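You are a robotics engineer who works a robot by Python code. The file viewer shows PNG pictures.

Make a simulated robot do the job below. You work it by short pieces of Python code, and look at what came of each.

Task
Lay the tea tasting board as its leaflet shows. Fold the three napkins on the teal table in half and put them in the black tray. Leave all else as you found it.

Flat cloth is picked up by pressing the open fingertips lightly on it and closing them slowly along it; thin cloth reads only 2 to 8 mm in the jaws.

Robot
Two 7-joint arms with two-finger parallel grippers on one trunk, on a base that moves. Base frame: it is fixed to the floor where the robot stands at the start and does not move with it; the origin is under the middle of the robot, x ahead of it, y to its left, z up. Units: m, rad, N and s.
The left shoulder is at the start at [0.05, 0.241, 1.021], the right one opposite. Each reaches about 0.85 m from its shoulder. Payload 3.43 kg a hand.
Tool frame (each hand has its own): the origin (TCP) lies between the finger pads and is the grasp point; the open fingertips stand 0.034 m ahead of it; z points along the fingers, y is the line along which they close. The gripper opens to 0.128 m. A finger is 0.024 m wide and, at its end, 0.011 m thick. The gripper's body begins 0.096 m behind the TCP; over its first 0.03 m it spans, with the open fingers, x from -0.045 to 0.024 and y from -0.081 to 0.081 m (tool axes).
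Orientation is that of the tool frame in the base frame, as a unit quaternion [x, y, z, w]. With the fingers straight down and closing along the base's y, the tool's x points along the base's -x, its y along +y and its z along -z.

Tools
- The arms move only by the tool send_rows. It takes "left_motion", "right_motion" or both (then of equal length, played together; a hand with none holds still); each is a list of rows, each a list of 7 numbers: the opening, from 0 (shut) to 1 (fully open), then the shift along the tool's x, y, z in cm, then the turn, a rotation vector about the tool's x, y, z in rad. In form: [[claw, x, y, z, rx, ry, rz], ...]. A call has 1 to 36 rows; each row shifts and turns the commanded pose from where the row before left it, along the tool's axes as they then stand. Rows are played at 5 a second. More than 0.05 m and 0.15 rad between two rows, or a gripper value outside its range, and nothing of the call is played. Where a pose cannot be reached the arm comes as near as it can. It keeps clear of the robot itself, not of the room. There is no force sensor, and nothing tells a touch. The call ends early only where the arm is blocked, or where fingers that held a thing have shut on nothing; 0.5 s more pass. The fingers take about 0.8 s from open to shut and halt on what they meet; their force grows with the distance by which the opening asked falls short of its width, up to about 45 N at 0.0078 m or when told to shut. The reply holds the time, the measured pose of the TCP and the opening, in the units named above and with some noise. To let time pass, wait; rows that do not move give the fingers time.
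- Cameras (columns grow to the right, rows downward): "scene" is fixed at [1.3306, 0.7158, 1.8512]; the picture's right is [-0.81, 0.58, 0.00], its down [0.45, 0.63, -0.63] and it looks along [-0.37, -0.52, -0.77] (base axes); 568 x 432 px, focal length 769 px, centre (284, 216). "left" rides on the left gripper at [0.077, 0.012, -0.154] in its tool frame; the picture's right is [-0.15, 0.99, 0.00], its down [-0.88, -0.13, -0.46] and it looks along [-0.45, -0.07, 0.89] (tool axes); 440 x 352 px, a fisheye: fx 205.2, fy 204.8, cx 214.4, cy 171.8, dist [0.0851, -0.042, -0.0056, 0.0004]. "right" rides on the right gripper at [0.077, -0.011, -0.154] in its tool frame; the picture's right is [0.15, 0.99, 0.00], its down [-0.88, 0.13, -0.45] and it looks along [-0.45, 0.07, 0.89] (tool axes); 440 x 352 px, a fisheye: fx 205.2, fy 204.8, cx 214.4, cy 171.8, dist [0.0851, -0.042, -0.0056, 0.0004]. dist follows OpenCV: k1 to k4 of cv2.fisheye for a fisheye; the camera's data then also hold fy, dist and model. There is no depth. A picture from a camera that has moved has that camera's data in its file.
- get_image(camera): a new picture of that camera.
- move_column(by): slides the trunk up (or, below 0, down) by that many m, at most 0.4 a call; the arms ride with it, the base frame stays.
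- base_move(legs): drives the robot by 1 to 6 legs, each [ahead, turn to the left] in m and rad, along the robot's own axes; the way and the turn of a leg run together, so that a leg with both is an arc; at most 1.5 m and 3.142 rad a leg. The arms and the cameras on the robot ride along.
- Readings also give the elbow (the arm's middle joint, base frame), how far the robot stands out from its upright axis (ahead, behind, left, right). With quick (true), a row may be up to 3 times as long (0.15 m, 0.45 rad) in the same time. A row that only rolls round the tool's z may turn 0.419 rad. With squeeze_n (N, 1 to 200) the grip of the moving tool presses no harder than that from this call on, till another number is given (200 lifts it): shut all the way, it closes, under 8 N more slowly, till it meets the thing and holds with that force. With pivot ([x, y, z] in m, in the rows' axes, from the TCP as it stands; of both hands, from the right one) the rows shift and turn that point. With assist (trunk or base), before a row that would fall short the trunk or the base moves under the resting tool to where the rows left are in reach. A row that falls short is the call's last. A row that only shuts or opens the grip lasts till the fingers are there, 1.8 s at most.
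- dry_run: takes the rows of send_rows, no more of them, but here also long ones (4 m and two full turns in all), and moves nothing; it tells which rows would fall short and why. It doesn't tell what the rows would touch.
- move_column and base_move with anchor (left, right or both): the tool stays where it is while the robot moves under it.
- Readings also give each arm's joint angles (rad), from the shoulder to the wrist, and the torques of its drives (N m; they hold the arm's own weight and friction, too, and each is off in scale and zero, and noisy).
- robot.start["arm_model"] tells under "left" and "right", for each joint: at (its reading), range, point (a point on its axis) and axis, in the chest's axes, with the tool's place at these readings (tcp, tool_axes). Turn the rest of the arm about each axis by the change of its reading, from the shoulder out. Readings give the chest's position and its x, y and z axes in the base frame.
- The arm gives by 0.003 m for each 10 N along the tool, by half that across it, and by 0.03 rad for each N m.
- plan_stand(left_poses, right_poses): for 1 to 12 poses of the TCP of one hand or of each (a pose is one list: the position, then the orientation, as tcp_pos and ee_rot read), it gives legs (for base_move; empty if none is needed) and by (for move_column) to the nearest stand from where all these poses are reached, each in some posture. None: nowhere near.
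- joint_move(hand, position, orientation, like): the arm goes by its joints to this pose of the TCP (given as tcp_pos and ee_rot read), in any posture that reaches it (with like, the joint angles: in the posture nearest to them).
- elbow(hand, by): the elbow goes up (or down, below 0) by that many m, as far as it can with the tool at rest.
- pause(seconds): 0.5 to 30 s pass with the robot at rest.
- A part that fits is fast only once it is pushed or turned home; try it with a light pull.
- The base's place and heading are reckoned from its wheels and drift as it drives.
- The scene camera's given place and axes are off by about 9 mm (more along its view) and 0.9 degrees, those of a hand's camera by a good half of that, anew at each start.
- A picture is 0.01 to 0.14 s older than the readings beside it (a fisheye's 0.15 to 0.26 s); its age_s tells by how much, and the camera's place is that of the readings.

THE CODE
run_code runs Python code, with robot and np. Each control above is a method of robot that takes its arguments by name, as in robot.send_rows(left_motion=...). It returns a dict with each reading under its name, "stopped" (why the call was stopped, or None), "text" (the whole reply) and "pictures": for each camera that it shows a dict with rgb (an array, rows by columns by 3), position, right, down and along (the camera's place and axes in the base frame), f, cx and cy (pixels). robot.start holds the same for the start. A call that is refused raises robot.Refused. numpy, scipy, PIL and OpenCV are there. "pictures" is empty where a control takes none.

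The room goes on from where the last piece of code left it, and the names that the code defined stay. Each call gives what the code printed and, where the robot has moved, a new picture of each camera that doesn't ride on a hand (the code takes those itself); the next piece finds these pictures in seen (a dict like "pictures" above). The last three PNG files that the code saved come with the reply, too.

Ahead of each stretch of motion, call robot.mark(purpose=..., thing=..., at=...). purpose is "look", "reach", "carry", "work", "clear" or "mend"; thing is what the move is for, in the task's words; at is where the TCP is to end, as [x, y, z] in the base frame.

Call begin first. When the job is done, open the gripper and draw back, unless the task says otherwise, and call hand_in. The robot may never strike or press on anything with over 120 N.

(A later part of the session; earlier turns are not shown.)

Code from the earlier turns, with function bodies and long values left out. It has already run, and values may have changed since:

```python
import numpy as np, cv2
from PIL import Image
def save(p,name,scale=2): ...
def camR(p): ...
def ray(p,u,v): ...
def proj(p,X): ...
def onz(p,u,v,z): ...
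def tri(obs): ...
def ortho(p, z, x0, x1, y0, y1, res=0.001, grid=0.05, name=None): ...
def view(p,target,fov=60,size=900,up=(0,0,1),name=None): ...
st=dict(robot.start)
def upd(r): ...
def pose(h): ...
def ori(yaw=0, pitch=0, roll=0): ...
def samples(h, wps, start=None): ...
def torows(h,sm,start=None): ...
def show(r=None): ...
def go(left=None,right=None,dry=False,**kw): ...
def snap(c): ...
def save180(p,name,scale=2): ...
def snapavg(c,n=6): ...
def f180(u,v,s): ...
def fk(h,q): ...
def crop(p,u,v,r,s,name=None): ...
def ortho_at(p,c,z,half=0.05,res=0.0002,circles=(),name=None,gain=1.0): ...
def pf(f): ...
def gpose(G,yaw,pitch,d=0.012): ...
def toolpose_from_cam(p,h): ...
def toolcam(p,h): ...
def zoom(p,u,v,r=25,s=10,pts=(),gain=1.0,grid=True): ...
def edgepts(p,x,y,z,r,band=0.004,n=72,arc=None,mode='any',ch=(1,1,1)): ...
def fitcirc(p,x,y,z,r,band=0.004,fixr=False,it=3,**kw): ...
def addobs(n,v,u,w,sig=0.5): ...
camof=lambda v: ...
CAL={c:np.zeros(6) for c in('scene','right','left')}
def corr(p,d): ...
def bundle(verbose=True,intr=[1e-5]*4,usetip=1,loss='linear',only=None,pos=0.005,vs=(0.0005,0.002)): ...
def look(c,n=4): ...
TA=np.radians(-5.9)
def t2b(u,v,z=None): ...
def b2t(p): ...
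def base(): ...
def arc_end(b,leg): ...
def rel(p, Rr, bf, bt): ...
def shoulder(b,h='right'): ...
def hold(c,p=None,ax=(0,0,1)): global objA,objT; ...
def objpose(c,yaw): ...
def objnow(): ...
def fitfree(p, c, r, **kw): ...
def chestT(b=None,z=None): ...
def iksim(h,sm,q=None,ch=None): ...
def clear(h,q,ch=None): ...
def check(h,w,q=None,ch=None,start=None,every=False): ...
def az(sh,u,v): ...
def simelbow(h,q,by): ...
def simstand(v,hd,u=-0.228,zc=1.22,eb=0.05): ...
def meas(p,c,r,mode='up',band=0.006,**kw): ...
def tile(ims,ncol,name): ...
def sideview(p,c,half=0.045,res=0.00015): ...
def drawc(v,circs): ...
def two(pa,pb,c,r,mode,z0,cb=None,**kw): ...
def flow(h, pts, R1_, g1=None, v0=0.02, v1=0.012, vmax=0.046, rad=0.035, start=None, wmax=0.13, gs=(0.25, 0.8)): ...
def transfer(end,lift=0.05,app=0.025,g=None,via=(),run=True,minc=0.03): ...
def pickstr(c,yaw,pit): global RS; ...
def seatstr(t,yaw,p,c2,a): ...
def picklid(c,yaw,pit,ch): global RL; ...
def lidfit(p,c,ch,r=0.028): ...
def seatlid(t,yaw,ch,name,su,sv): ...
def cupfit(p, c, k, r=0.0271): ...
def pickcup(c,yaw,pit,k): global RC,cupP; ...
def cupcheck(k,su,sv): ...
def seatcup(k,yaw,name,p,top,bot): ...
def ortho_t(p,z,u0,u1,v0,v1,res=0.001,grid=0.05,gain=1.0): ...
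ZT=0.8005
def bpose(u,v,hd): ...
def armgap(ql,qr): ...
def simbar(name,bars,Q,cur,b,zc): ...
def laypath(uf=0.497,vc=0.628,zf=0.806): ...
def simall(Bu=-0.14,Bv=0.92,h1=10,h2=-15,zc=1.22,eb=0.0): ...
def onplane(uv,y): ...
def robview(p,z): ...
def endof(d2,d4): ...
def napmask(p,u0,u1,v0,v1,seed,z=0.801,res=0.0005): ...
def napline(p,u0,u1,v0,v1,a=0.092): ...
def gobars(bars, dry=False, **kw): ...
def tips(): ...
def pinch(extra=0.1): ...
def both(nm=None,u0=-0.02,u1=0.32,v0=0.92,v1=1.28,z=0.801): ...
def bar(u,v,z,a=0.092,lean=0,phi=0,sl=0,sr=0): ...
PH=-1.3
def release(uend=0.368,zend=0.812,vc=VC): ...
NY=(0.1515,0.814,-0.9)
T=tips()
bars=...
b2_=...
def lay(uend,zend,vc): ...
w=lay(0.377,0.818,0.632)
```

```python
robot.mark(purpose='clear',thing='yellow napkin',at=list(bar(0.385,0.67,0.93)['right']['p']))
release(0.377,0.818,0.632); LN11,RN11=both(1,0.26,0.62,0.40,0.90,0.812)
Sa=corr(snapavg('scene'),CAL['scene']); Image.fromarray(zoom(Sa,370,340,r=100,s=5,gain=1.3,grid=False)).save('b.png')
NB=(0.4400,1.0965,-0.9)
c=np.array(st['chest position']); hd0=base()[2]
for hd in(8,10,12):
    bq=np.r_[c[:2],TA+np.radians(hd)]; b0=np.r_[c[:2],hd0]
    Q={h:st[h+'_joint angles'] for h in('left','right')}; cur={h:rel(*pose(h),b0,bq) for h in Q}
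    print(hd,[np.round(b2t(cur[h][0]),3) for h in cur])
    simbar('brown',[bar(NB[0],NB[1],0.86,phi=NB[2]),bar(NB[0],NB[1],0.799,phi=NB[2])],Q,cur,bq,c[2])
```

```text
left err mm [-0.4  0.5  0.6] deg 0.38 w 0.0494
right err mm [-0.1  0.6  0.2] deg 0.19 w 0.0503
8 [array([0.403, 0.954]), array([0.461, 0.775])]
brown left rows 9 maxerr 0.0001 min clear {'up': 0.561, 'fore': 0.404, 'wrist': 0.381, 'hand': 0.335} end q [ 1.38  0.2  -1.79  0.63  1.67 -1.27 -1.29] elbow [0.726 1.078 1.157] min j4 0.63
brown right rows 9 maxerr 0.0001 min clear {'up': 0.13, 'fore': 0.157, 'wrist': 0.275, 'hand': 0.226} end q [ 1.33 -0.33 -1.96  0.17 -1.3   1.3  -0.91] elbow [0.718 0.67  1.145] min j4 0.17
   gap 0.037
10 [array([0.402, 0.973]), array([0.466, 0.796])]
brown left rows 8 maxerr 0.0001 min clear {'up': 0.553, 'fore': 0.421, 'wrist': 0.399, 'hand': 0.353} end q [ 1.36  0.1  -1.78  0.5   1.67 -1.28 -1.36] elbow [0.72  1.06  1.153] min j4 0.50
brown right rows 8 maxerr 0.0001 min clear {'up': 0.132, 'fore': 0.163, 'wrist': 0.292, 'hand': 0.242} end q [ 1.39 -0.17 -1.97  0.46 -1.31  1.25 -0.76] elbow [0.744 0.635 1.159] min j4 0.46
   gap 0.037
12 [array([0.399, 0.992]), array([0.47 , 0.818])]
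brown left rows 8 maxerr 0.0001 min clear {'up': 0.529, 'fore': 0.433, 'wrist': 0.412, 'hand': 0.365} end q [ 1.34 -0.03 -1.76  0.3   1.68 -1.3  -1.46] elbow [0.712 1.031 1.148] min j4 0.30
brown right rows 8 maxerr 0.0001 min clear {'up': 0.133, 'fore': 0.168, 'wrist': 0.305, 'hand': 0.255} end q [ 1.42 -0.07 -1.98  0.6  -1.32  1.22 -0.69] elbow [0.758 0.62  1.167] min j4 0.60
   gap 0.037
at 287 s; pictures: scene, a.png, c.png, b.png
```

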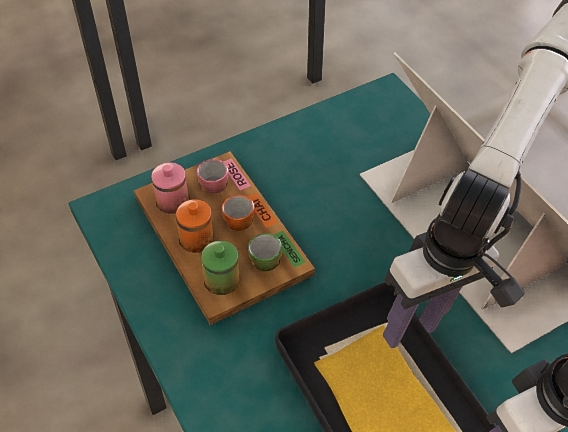

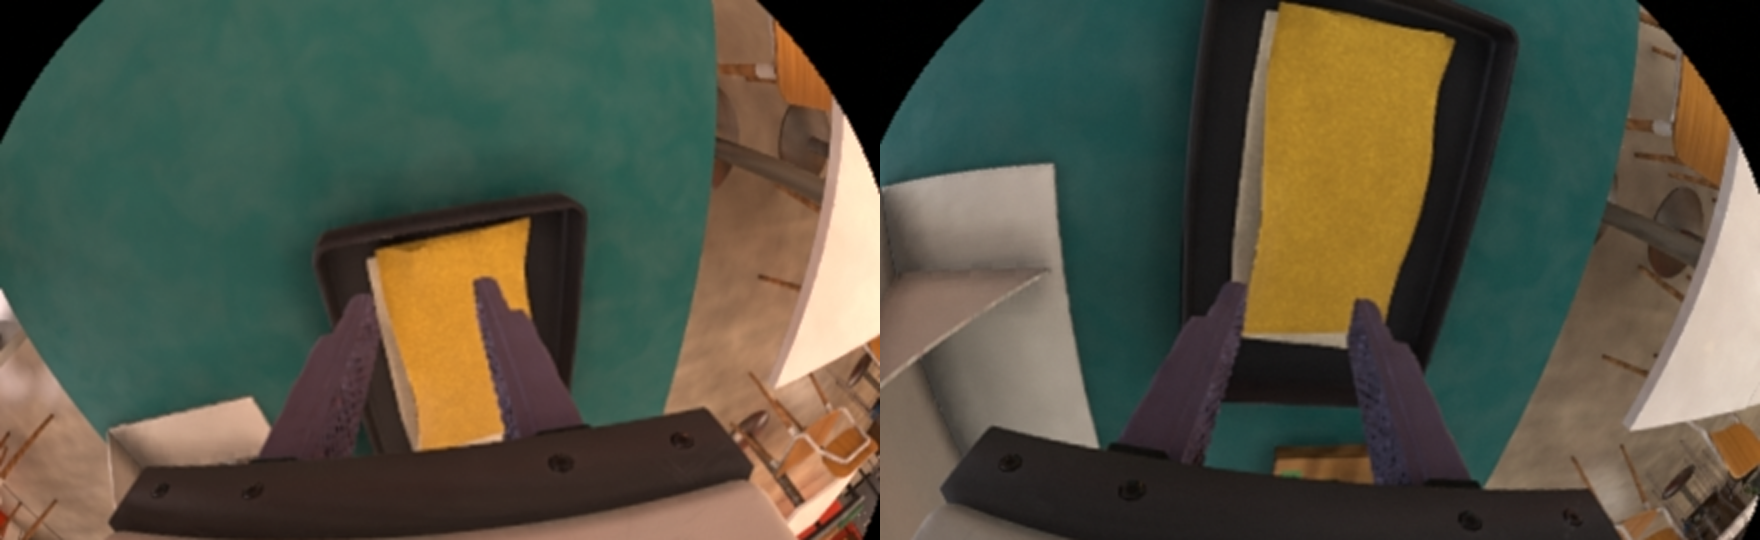

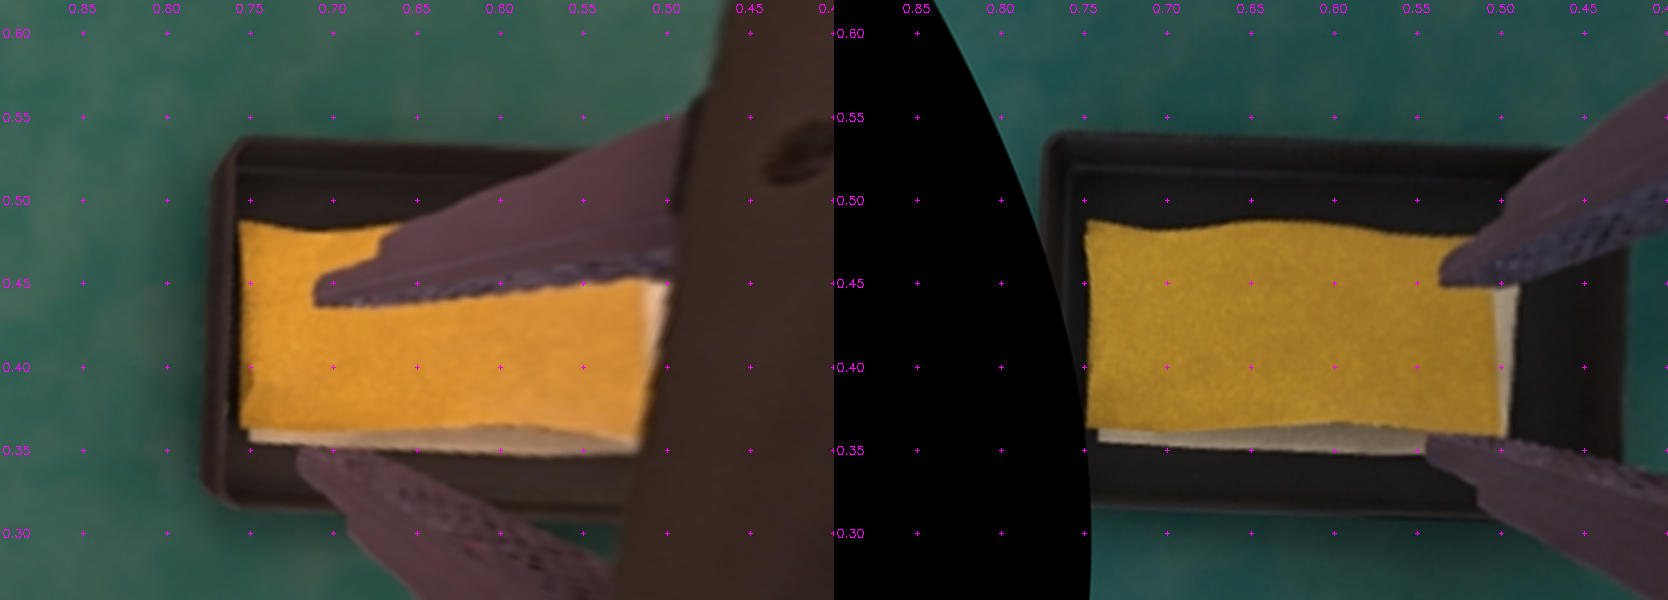

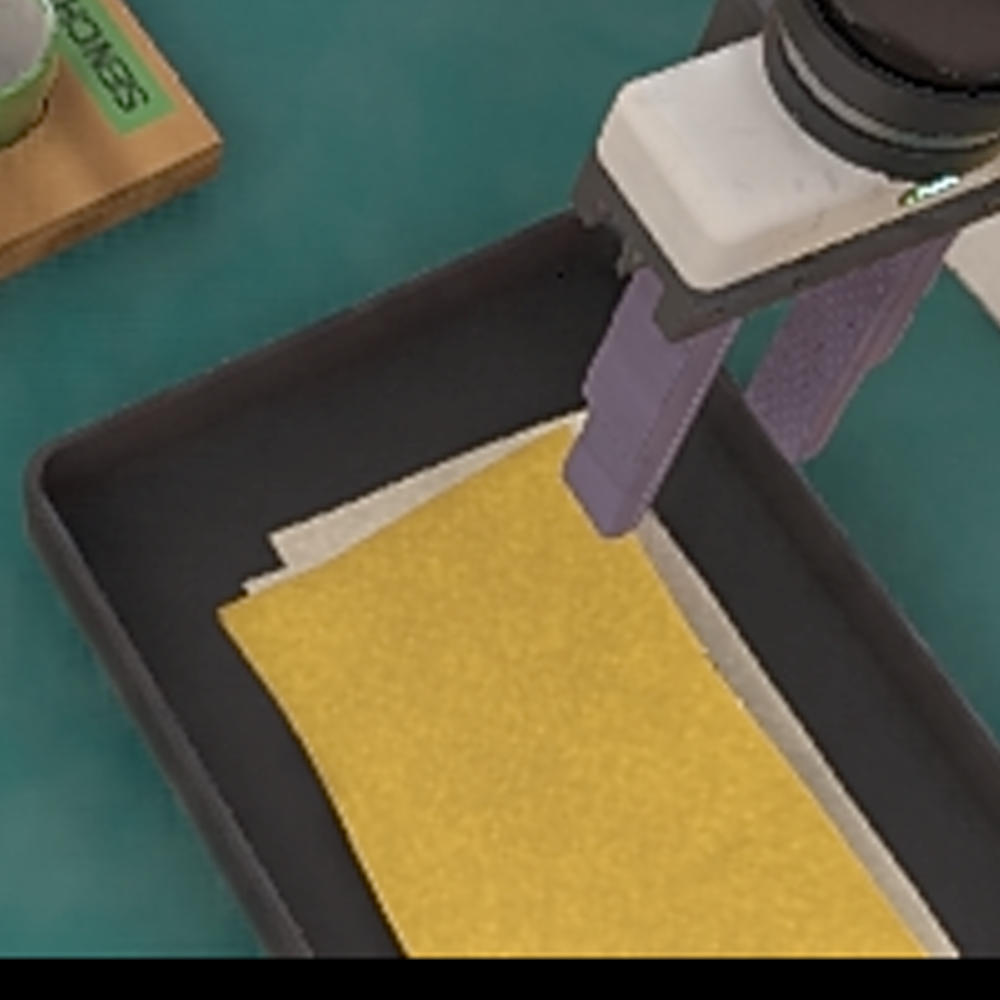

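```python
robot.mark(purpose='reach',thing='brown napkin',at=list(bar(NB[0],NB[1],ZT)['right']['p']))
r=upd(robot.base_move(legs=[[0,float(TA+np.radians(10.2)-base()[2])]])); show(); print(np.degrees(base()[2]-TA))
bars=[(bar(0.43,1.06,0.89,phi=NB[2]+3,lean=2,sl=2),dict(v=0.04)),(bar(NB[0],NB[1],0.85,phi=NB[2]),dict(v=0.03)),(bar(NB[0],NB[1],0.82,phi=NB[2]),dict(v=0.015))]
if 'every row' in gobars(bars+[(bar(NB[0],NB[1],0.798,phi=NB[2]),dict(v=0.01))],dry=True)['text']:
    gobars(bars); LN12,RN12=both(1,0.27,0.62,0.92,1.28); show(); tips()
```

```text
left [0.9362 0.7746 0.9637] z [ 0.18  -0.132 -0.975] y [0.959 0.243 0.144] w 0.0494 q [1.62, 0.084, -1.742, 1.213, 1.581, -1.229, -0.262] elb [0.728, 1.053, 1.233]
right [0.9829 0.5925 0.9635] z [ 0.143 -0.021 -0.989] y [0.961 0.241 0.134] w 0.0503 q [1.789, 0.578, -2.012, 1.356, -1.44, 1.218, -1.004] elb [0.727, 0.409, 1.271]
t 289.2 stopped None base [0.3839, 0.7865, 0.066] chest [0.3859, 0.7819, 1.2212] out [0.64, 0.28, 0.31, 0.47]
9.681521447863433
left rows 12 maxerr 0.0000 min clear {'up': 0.554, 'fore': 0.422, 'wrist': 0.399, 'hand': 0.352} end q [ 1.36  0.11 -1.78  0.51  1.67 -1.28 -1.35] elbow [0.72  1.062 1.153] min j4 0.51
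right rows 12 maxerr 0.0001 min clear {'up': 0.136, 'fore': 0.168, 'wrist': 0.29, 'hand': 0.24} end q [ 1.39 -0.17 -1.97  0.45 -1.31  1.25 -0.77] elbow [0.742 0.637 1.158] min j4 0.45
12 rows: every row is in reach
left err mm [-0.7 -0.5 -0.1] deg 0.21 w 0.0494
right err mm [-0.9  0.1 -0.4] deg 0.15 w 0.0503
left [0.9978 0.9846 0.8541] z [-0.001 -0.001 -1.   ] y [ 0.993 -0.12  -0.001] w 0.0494 q [1.398, 0.152, -1.747, 0.595, 1.644, -1.318, -1.312] elb [0.721, 1.074, 1.164]
right [0.976  0.8021 0.8539] z [ 0.003 -0.    -1.   ] y [ 0.993 -0.116  0.003] w 0.0503 q [1.44, -0.127, -1.948, 0.552, -1.33, 1.272, -0.716] elb [0.749, 0.623, 1.173]
t 292.1 stopped None base [0.3839, 0.7865, 0.068] chest [0.3859, 0.7817, 1.2205] out [0.69, 0.28, 0.33, 0.3]
left tip [0.4409 1.1882 0.8201] ydir z -0.0013 tq [15.04, 0.57, 3.65, -0.63, 0.07, 0.11, -0.01] w 0.0494
right tip [0.4382 1.0045 0.8199] ydir z 0.0028 tq [23.83, 0.49, 2.2, -2.52, 0.09, -0.05, 0.16] w 0.0503
at 292 s; pictures: scene, a.png, c.png
```

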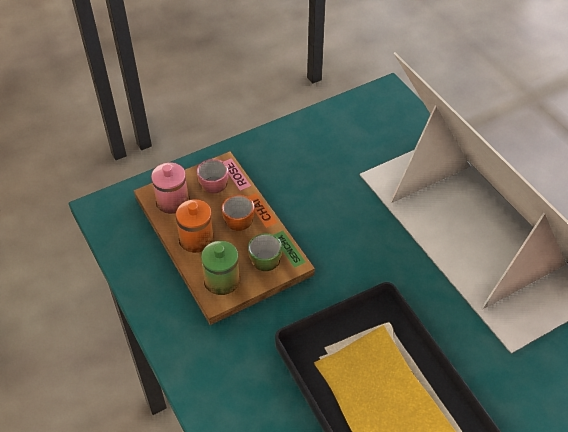

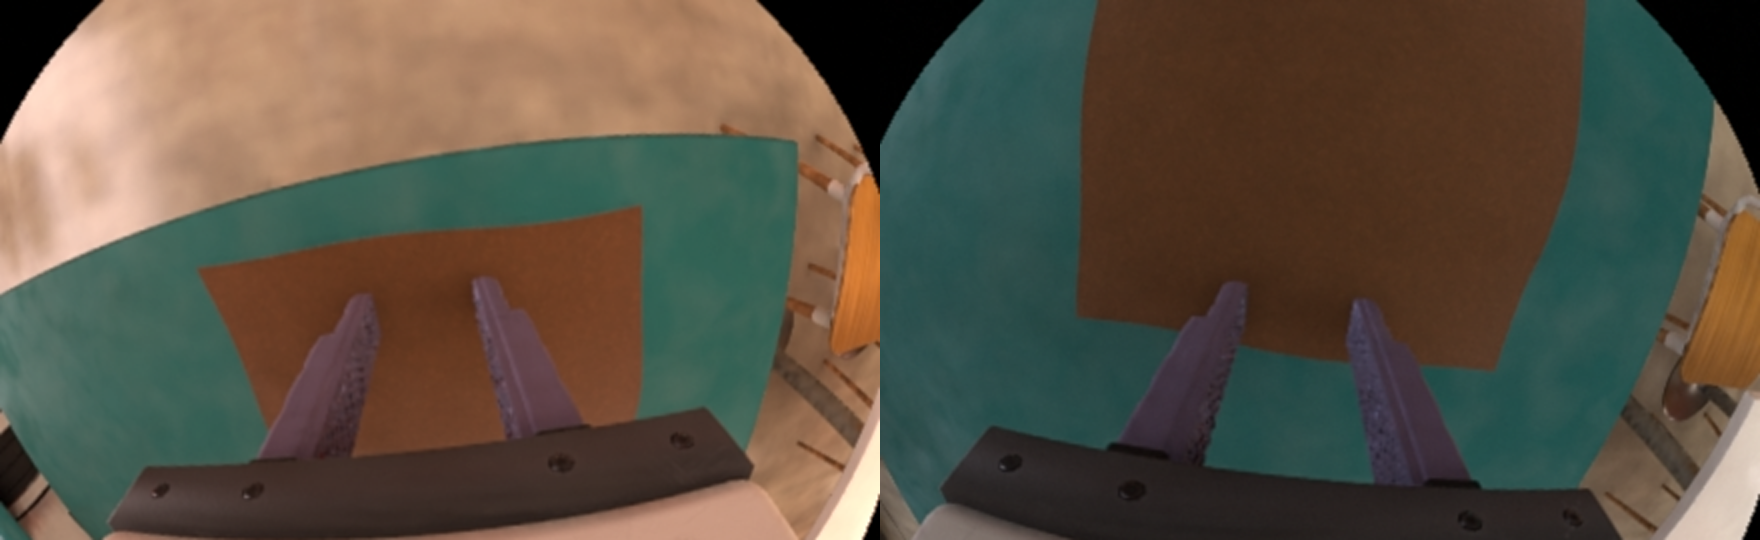

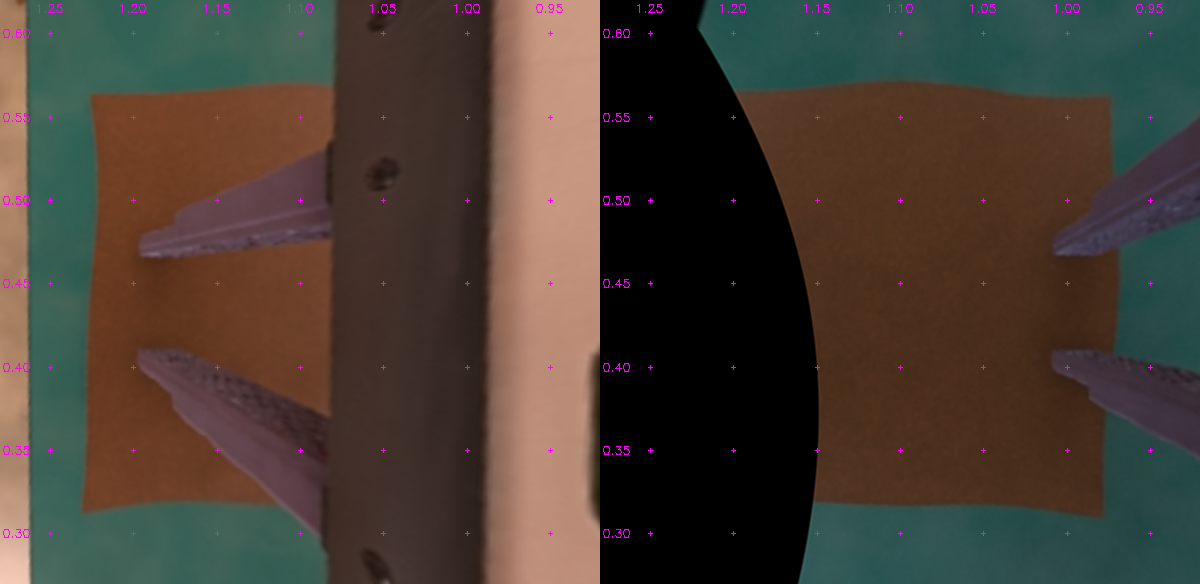

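```python
NB=(0.4398,1.0975,-0.9)
robot.mark(purpose='work',thing='brown napkin',at=list(bar(0.42,1.08,0.96)['right']['p']))
gobars([(bar(NB[0],NB[1],0.807,phi=NB[2]),dict(v=0.007)),(bar(NB[0],NB[1],0.7993,phi=NB[2]),dict(v=0.003))]); T=tips()
if all(0.8002<T[h][2]<0.8028 for h in T):
    pinch(0.1); LN13,RN13=both(1,0.27,0.62,0.92,1.28)
```

```text
left err mm [0.3 0.1 1.5] deg 0.31 w 0.0495
right err mm [ 0.2 -0.5  1.8] deg 0.22 w 0.0503
left tip [0.4416 1.1896 0.8008] ydir z 0.0000 tq [13.36, 0.12, 2.82, -0.11, 0.14, 0.24, 0.13] w 0.0495
right tip [0.4387 1.005  0.8011] ydir z 0.0028 tq [20.32, -0.2, 1.28, -2.35, 0.14, -0.22, 0.07] w 0.0503
None
left tip [0.4413 1.1894 0.8008] ydir z 0.0013 tq [12.55, -0.65, 3.0, -1.05, 0.16, 0.27, -0.08] w 0.0019
right tip [0.4383 1.0056 0.8011] ydir z -0.0042 tq [19.71, 0.27, 0.71, -2.17, 0.08, -0.23, 0.17] w 0.002
at 304 s; pictures: scene, a.png, c.png
```

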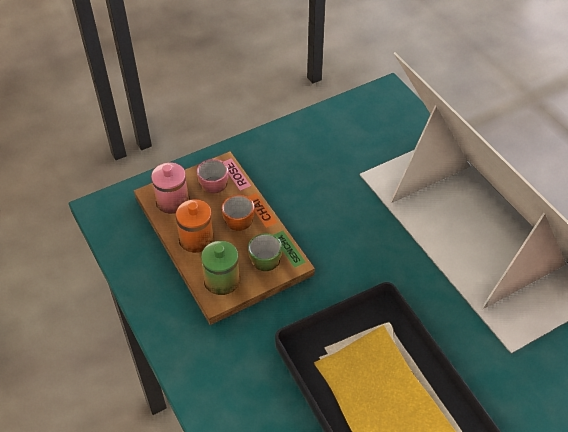

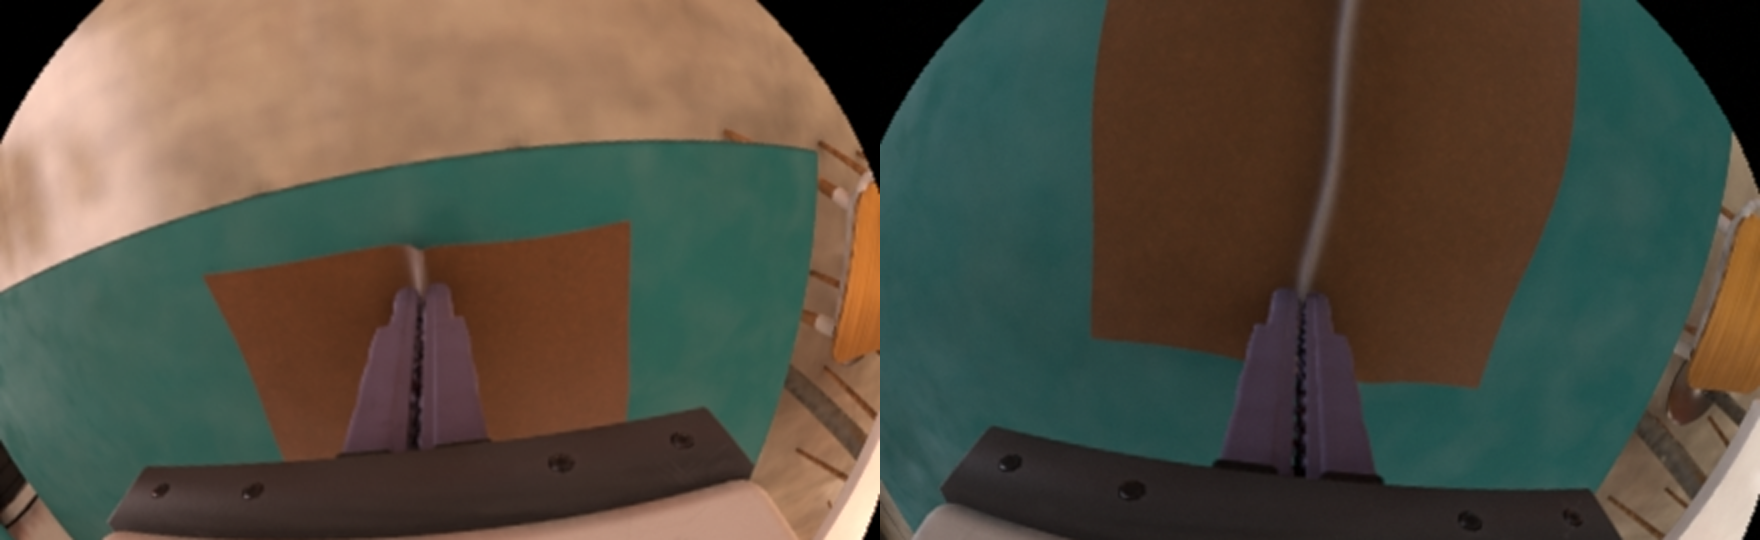

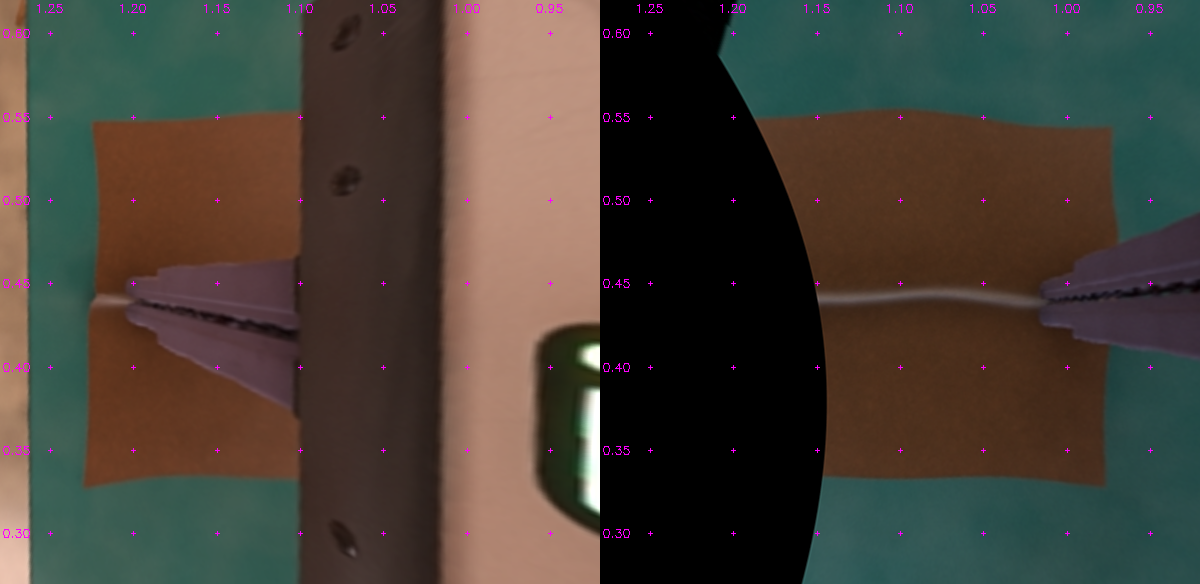

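```python
bars=[(bar(NB[0],NB[1],0.83,phi=NB[2]),dict(v=0.01)),(bar(NB[0]-0.004,NB[1],0.92,phi=NB[2]),dict(v=0.018)),(bar(0.43,1.08,0.965,phi=NB[2]+4,lean=3),dict(v=0.022))]
if 'every row' in gobars(bars,dry=True)['text']:
    gobars(bars)
    if min(st['left_grip_width'],st['right_grip_width'])>0.001:
        robot.mark(purpose='carry',thing='brown napkin',at=list(bar(0.385,0.622,0.822,lean=10)['right']['p']))
        r=upd(robot.base_move(legs=[[0,float(TA+np.radians(-10.2)-base()[2])]])); print(r['stopped'],np.degrees(base()[2]-TA)); tips()
        b2_=[(bar(0.48,0.73,0.965,lean=24,phi=-6,sl=7,sr=2),dict(v=0.033)),(bar(0.548,0.622,0.95,lean=42,phi=PH,sl=10,sr=3),dict(v=0.024))]
        if 'every row' in gobars(b2_+lay(0.385,0.823,0.622),dry=True)['text']:
            gobars(b2_); upd(robot.pause(seconds=0.5)); tips(); LN14,RN14=both(1,0.26,0.62,0.40,0.90,0.826)
            Sa=corr(snapavg('scene'),CAL['scene']); Image.fromarray(zoom(Sa,330,340,r=100,s=5,gain=1.3,grid=False)).save('b.png')
```

```text
left rows 12 maxerr 0.0001 min clear {'up': 0.559, 'fore': 0.559, 'wrist': 0.549, 'hand': 0.516} end q [ 1.65  0.33 -1.69  1.03  1.66 -1.49 -1.  ] elbow [0.71  1.128 1.244] min j4 0.55
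right rows 12 maxerr 0.0001 min clear {'up': 0.139, 'fore': 0.172, 'wrist': 0.395, 'hand': 0.351} end q [ 1.74  0.06 -1.88  0.95 -1.3   1.41 -0.61] elbow [0.757 0.565 1.268] min j4 0.47
12 rows: every row is in reach
left err mm [-0.3  0.6 -2.5] deg 0.26 w 0.0019
right err mm [-0.3 -0.5 -2.6] deg 0.04 w 0.002
None -10.142818263663052
left tip [0.4759 0.9641 0.962 ] ydir z 0.0538 tq [13.82, 0.68, 6.11, -0.93, -0.12, 0.09, -0.09] w 0.0019
right tip [0.4217 0.7873 0.9616] ydir z 0.0521 tq [22.63, 1.53, 3.2, -3.33, -0.12, 0.3, 0.25] w 0.002
left rows 30 maxerr 0.0001 min clear {'up': 0.351, 'fore': 0.173, 'wrist': 0.167, 'hand': 0.138} end q [ 1.35 -0.18 -1.73  0.83  1.39 -1.11 -0.36] elbow [0.762 0.847 1.156] min j4 0.67
right rows 30 maxerr 0.0001 min clear {'up': 0.129, 'fore': 0.055, 'wrist': 0.118, 'hand': 0.08} end q [ 1.59  0.66 -2.08  1.28 -1.54  0.97 -1.07] elbow [0.565 0.296 1.222] min j4 1.07
30 rows: every row is in reach
left err mm [-0.4 -0.8  0.5] deg 0.29 w 0.0019
right err mm [-0.2 -0.1 -0. ] deg 0.35 w 0.002
left tip [0.5498 0.7129 0.9507] ydir z 0.6684 tq [14.13, 1.52, 3.96, -2.2, -0.66, 0.07, -0.03] w 0.0019
right tip [0.5454 0.5293 0.9502] ydir z 0.6696 tq [22.67, 1.3, 4.51, -3.56, -0.26, -0.52, 0.13] w 0.002
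at 314 s; pictures: scene, a.png, c.png, b.png
```

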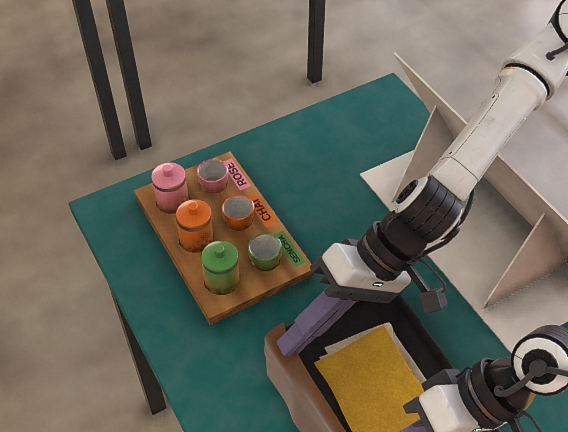

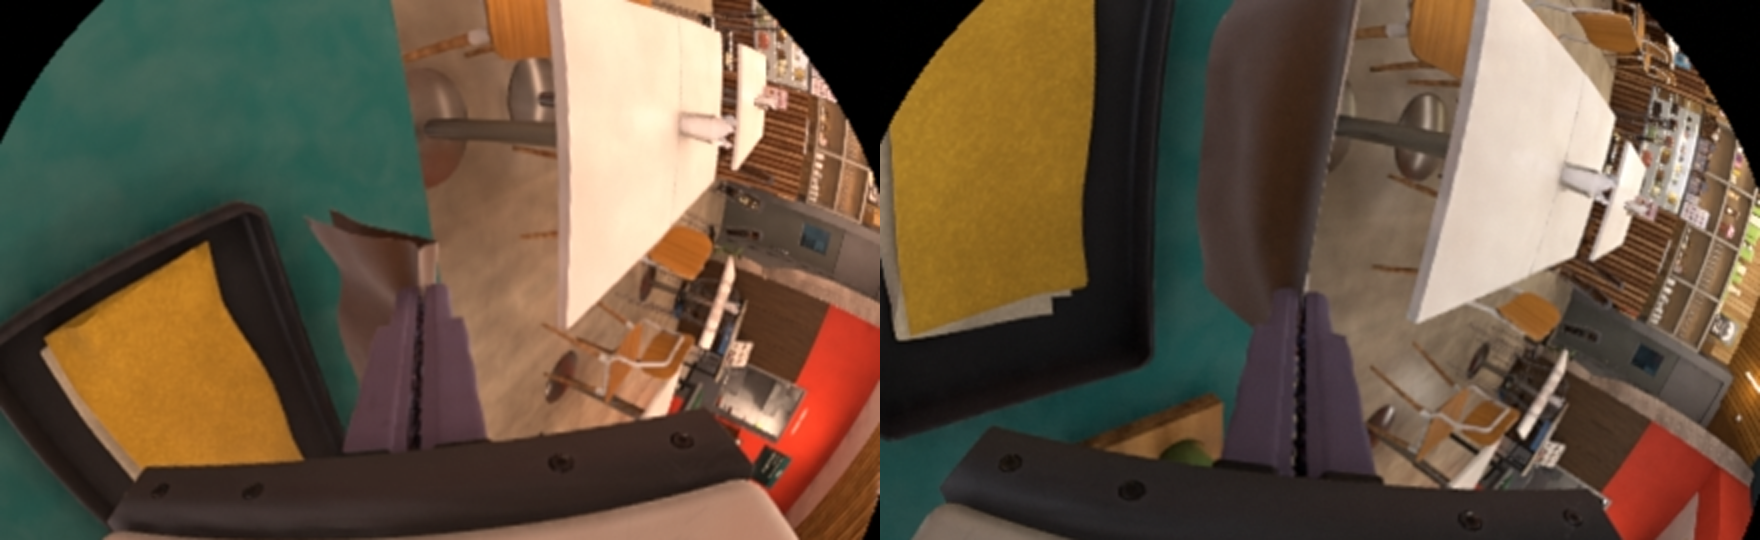

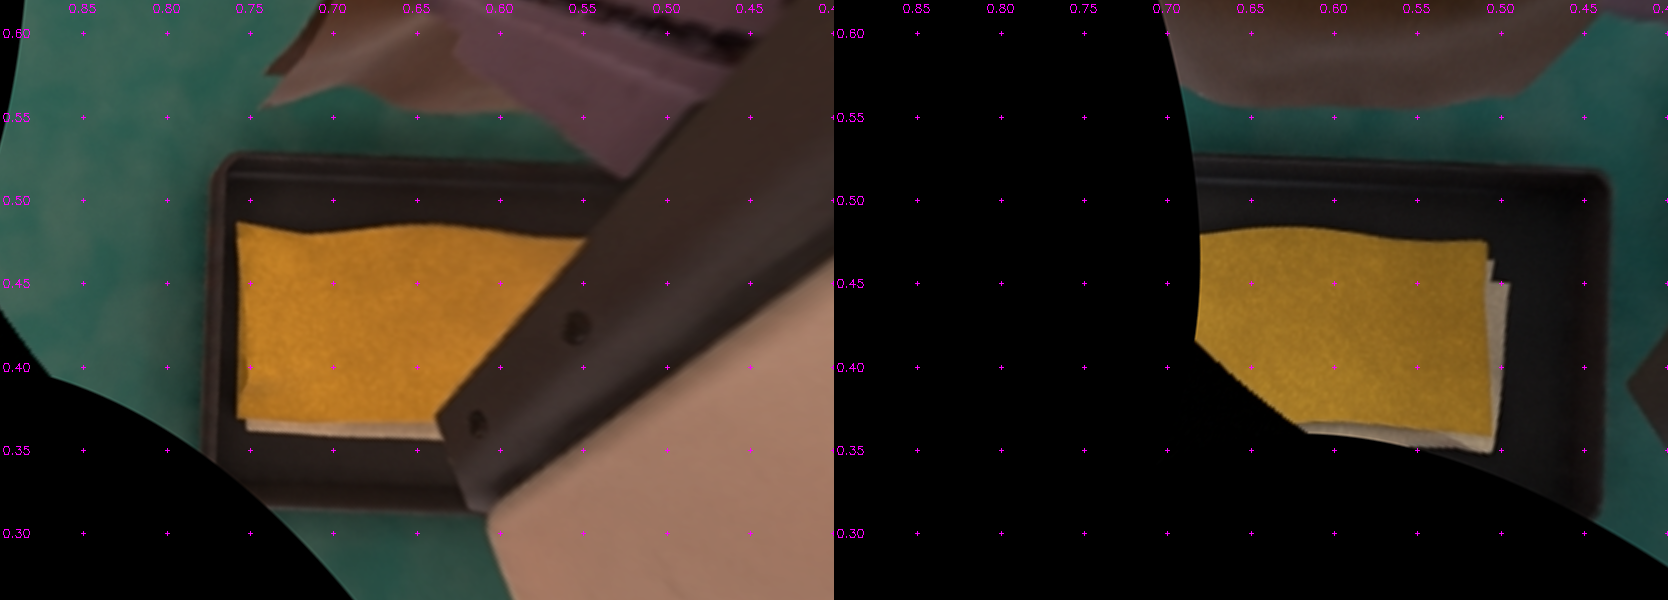

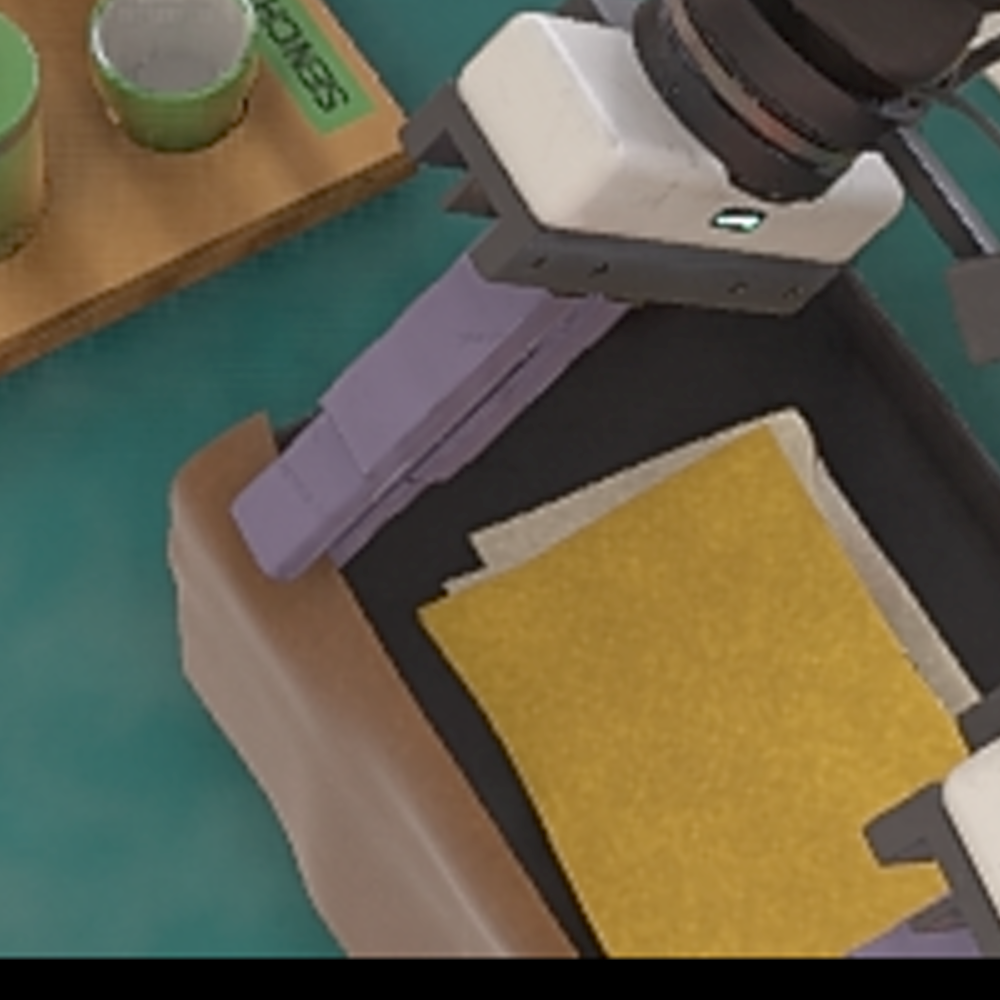

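```python
w=lay(0.383,0.823,0.622)
gobars(w); upd(robot.pause(seconds=0.5)); tips(); LN15,RN15=both(1,0.26,0.62,0.40,0.90,0.816)
Sa=corr(snapavg('scene'),CAL['scene']); Image.fromarray(zoom(Sa,370,340,r=100,s=5,gain=1.3,grid=False)).save('b.png')
```

```text
left err mm [ 0.4  0.3 -0.3] deg 0.25 w 0.0019
right err mm [0.4 0.8 0.3] deg 0.54 w 0.002
left tip [0.3855 0.7143 0.8227] ydir z 0.1762 tq [12.79, -1.64, 5.05, -0.08, -0.1, 0.1, 0.0] w 0.0019
right tip [0.3811 0.5308 0.8229] ydir z 0.1710 tq [20.56, 1.32, 4.4, -2.51, -0.09, -0.11, 0.15] w 0.002
at 319 s; pictures: scene, a.png, c.png, b.png
```

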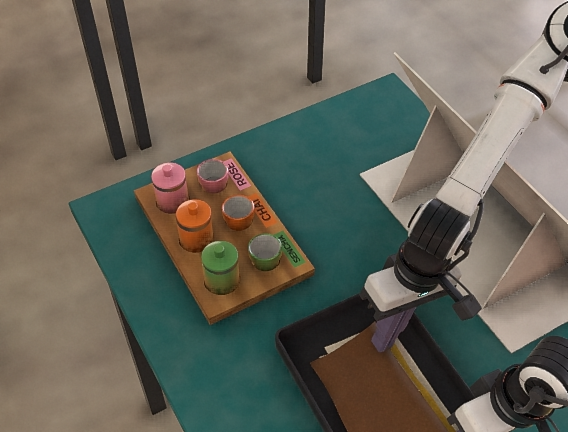

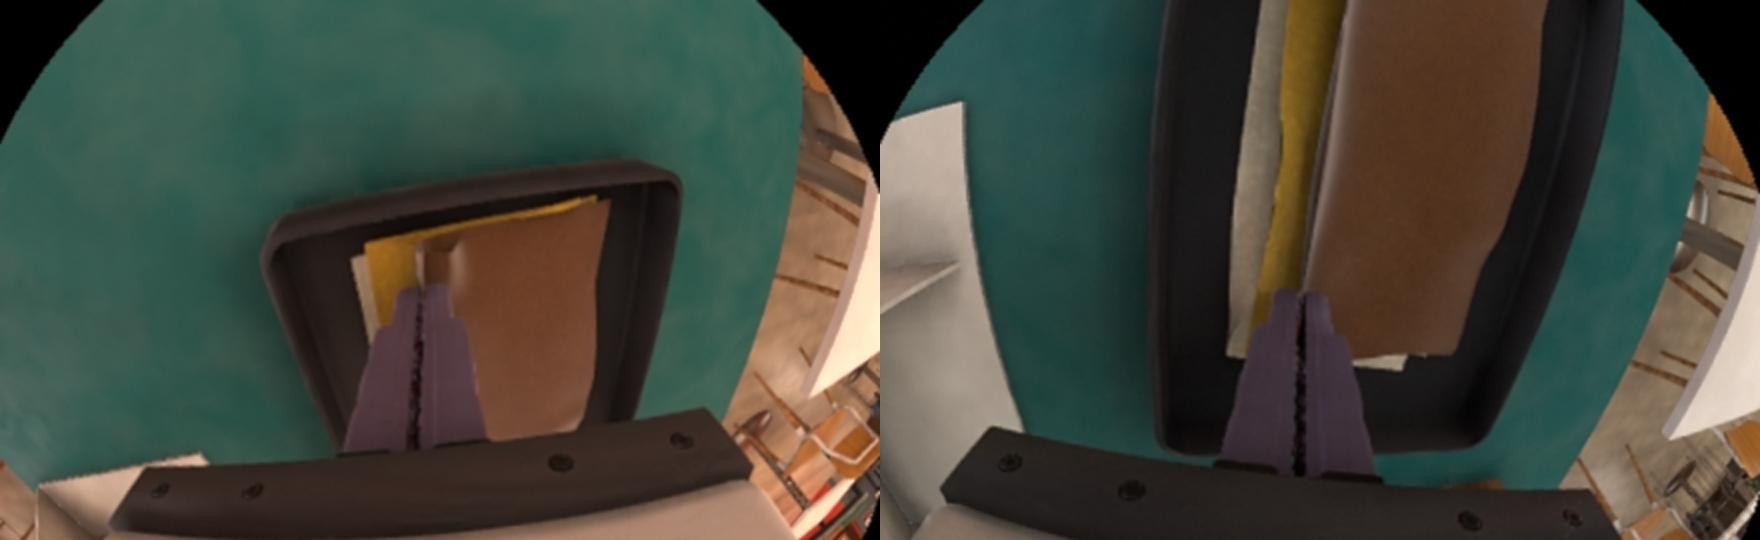

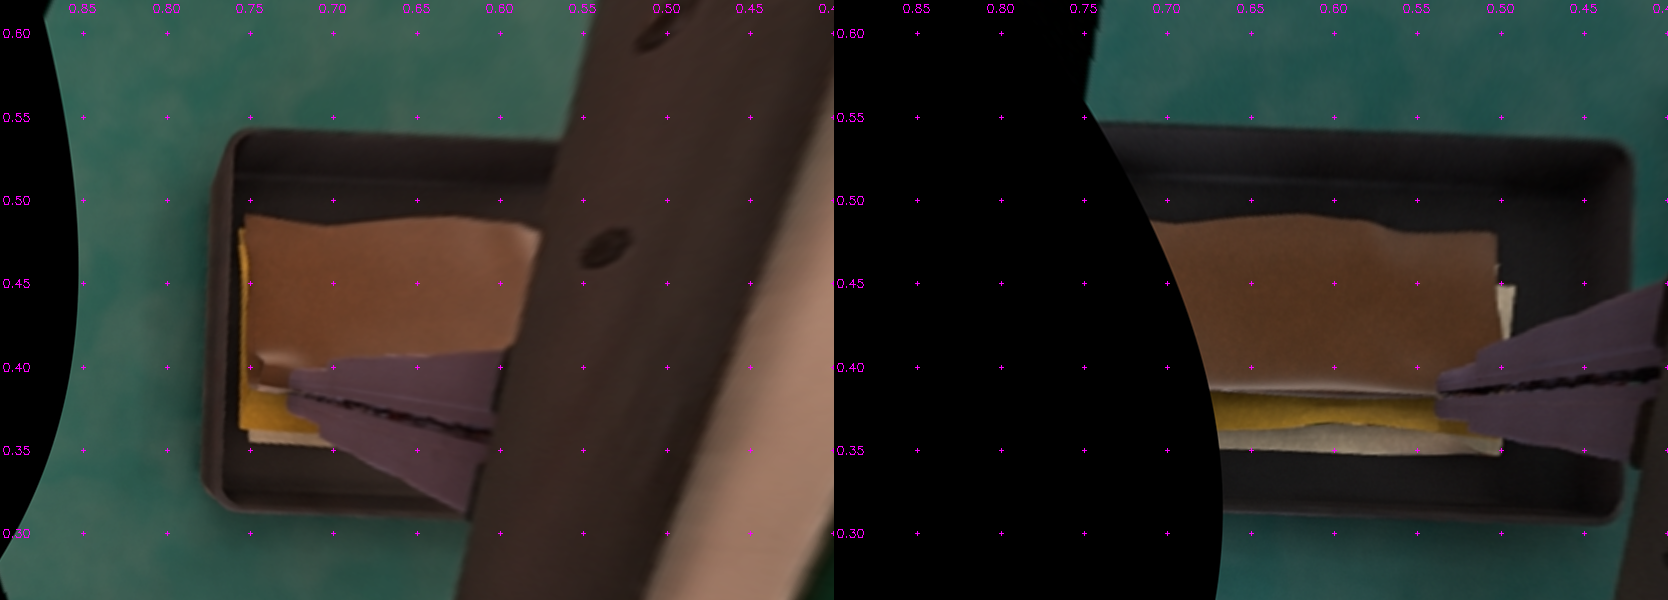

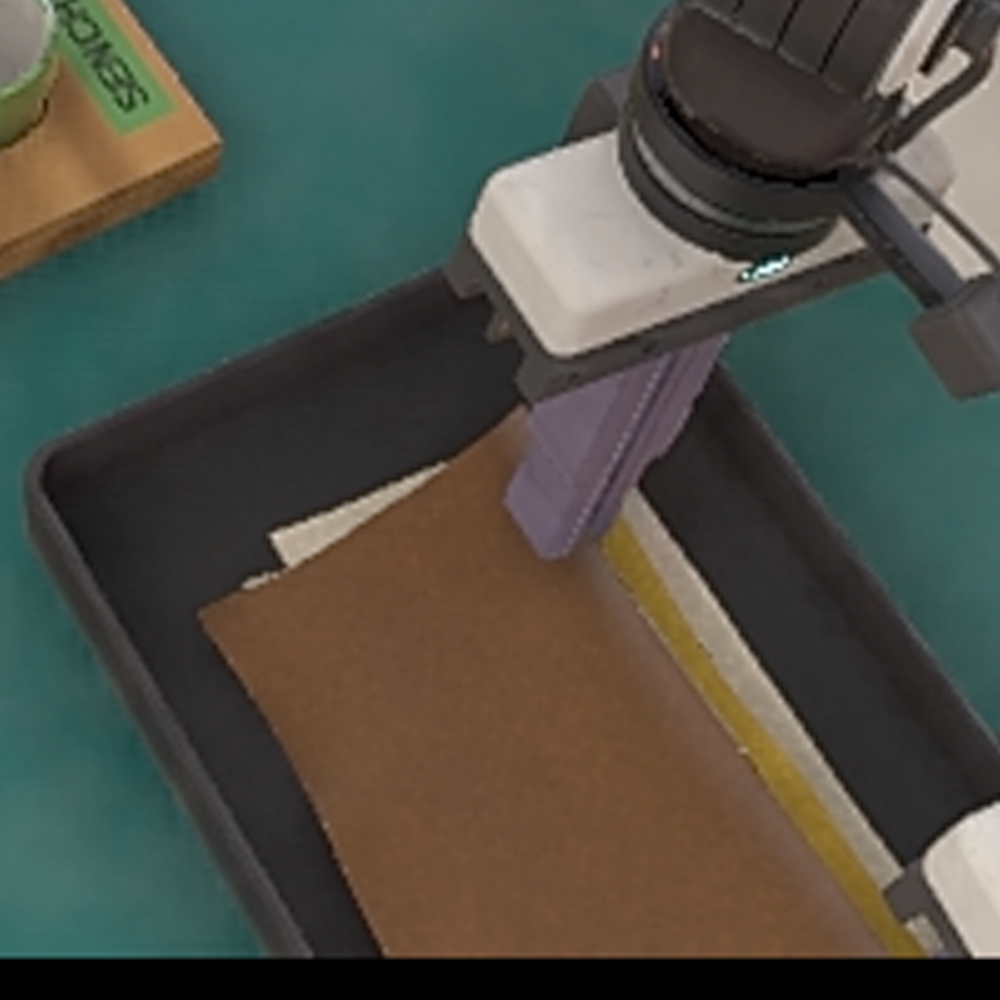

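```python
robot.mark(purpose='clear',thing='brown napkin',at=list(bar(0.385,0.66,0.93)['right']['p']))
release(0.383,0.823,0.622); upd(robot.pause(seconds=1.0)); LN16,RN16=both(1,0.26,0.62,0.40,0.90,0.816)
Sa=corr(snapavg('scene'),CAL['scene']); Image.fromarray(zoom(Sa,370,340,r=100,s=5,gain=1.3,grid=False)).save('b.png')
```

```text
left err mm [ 0.2 -0.3  1.1] deg 0.35 w 0.0499
right err mm [-0.3  0.9  0.3] deg 0.35 w 0.05
at 323 s; pictures: scene, a.png, c.png, b.png
```

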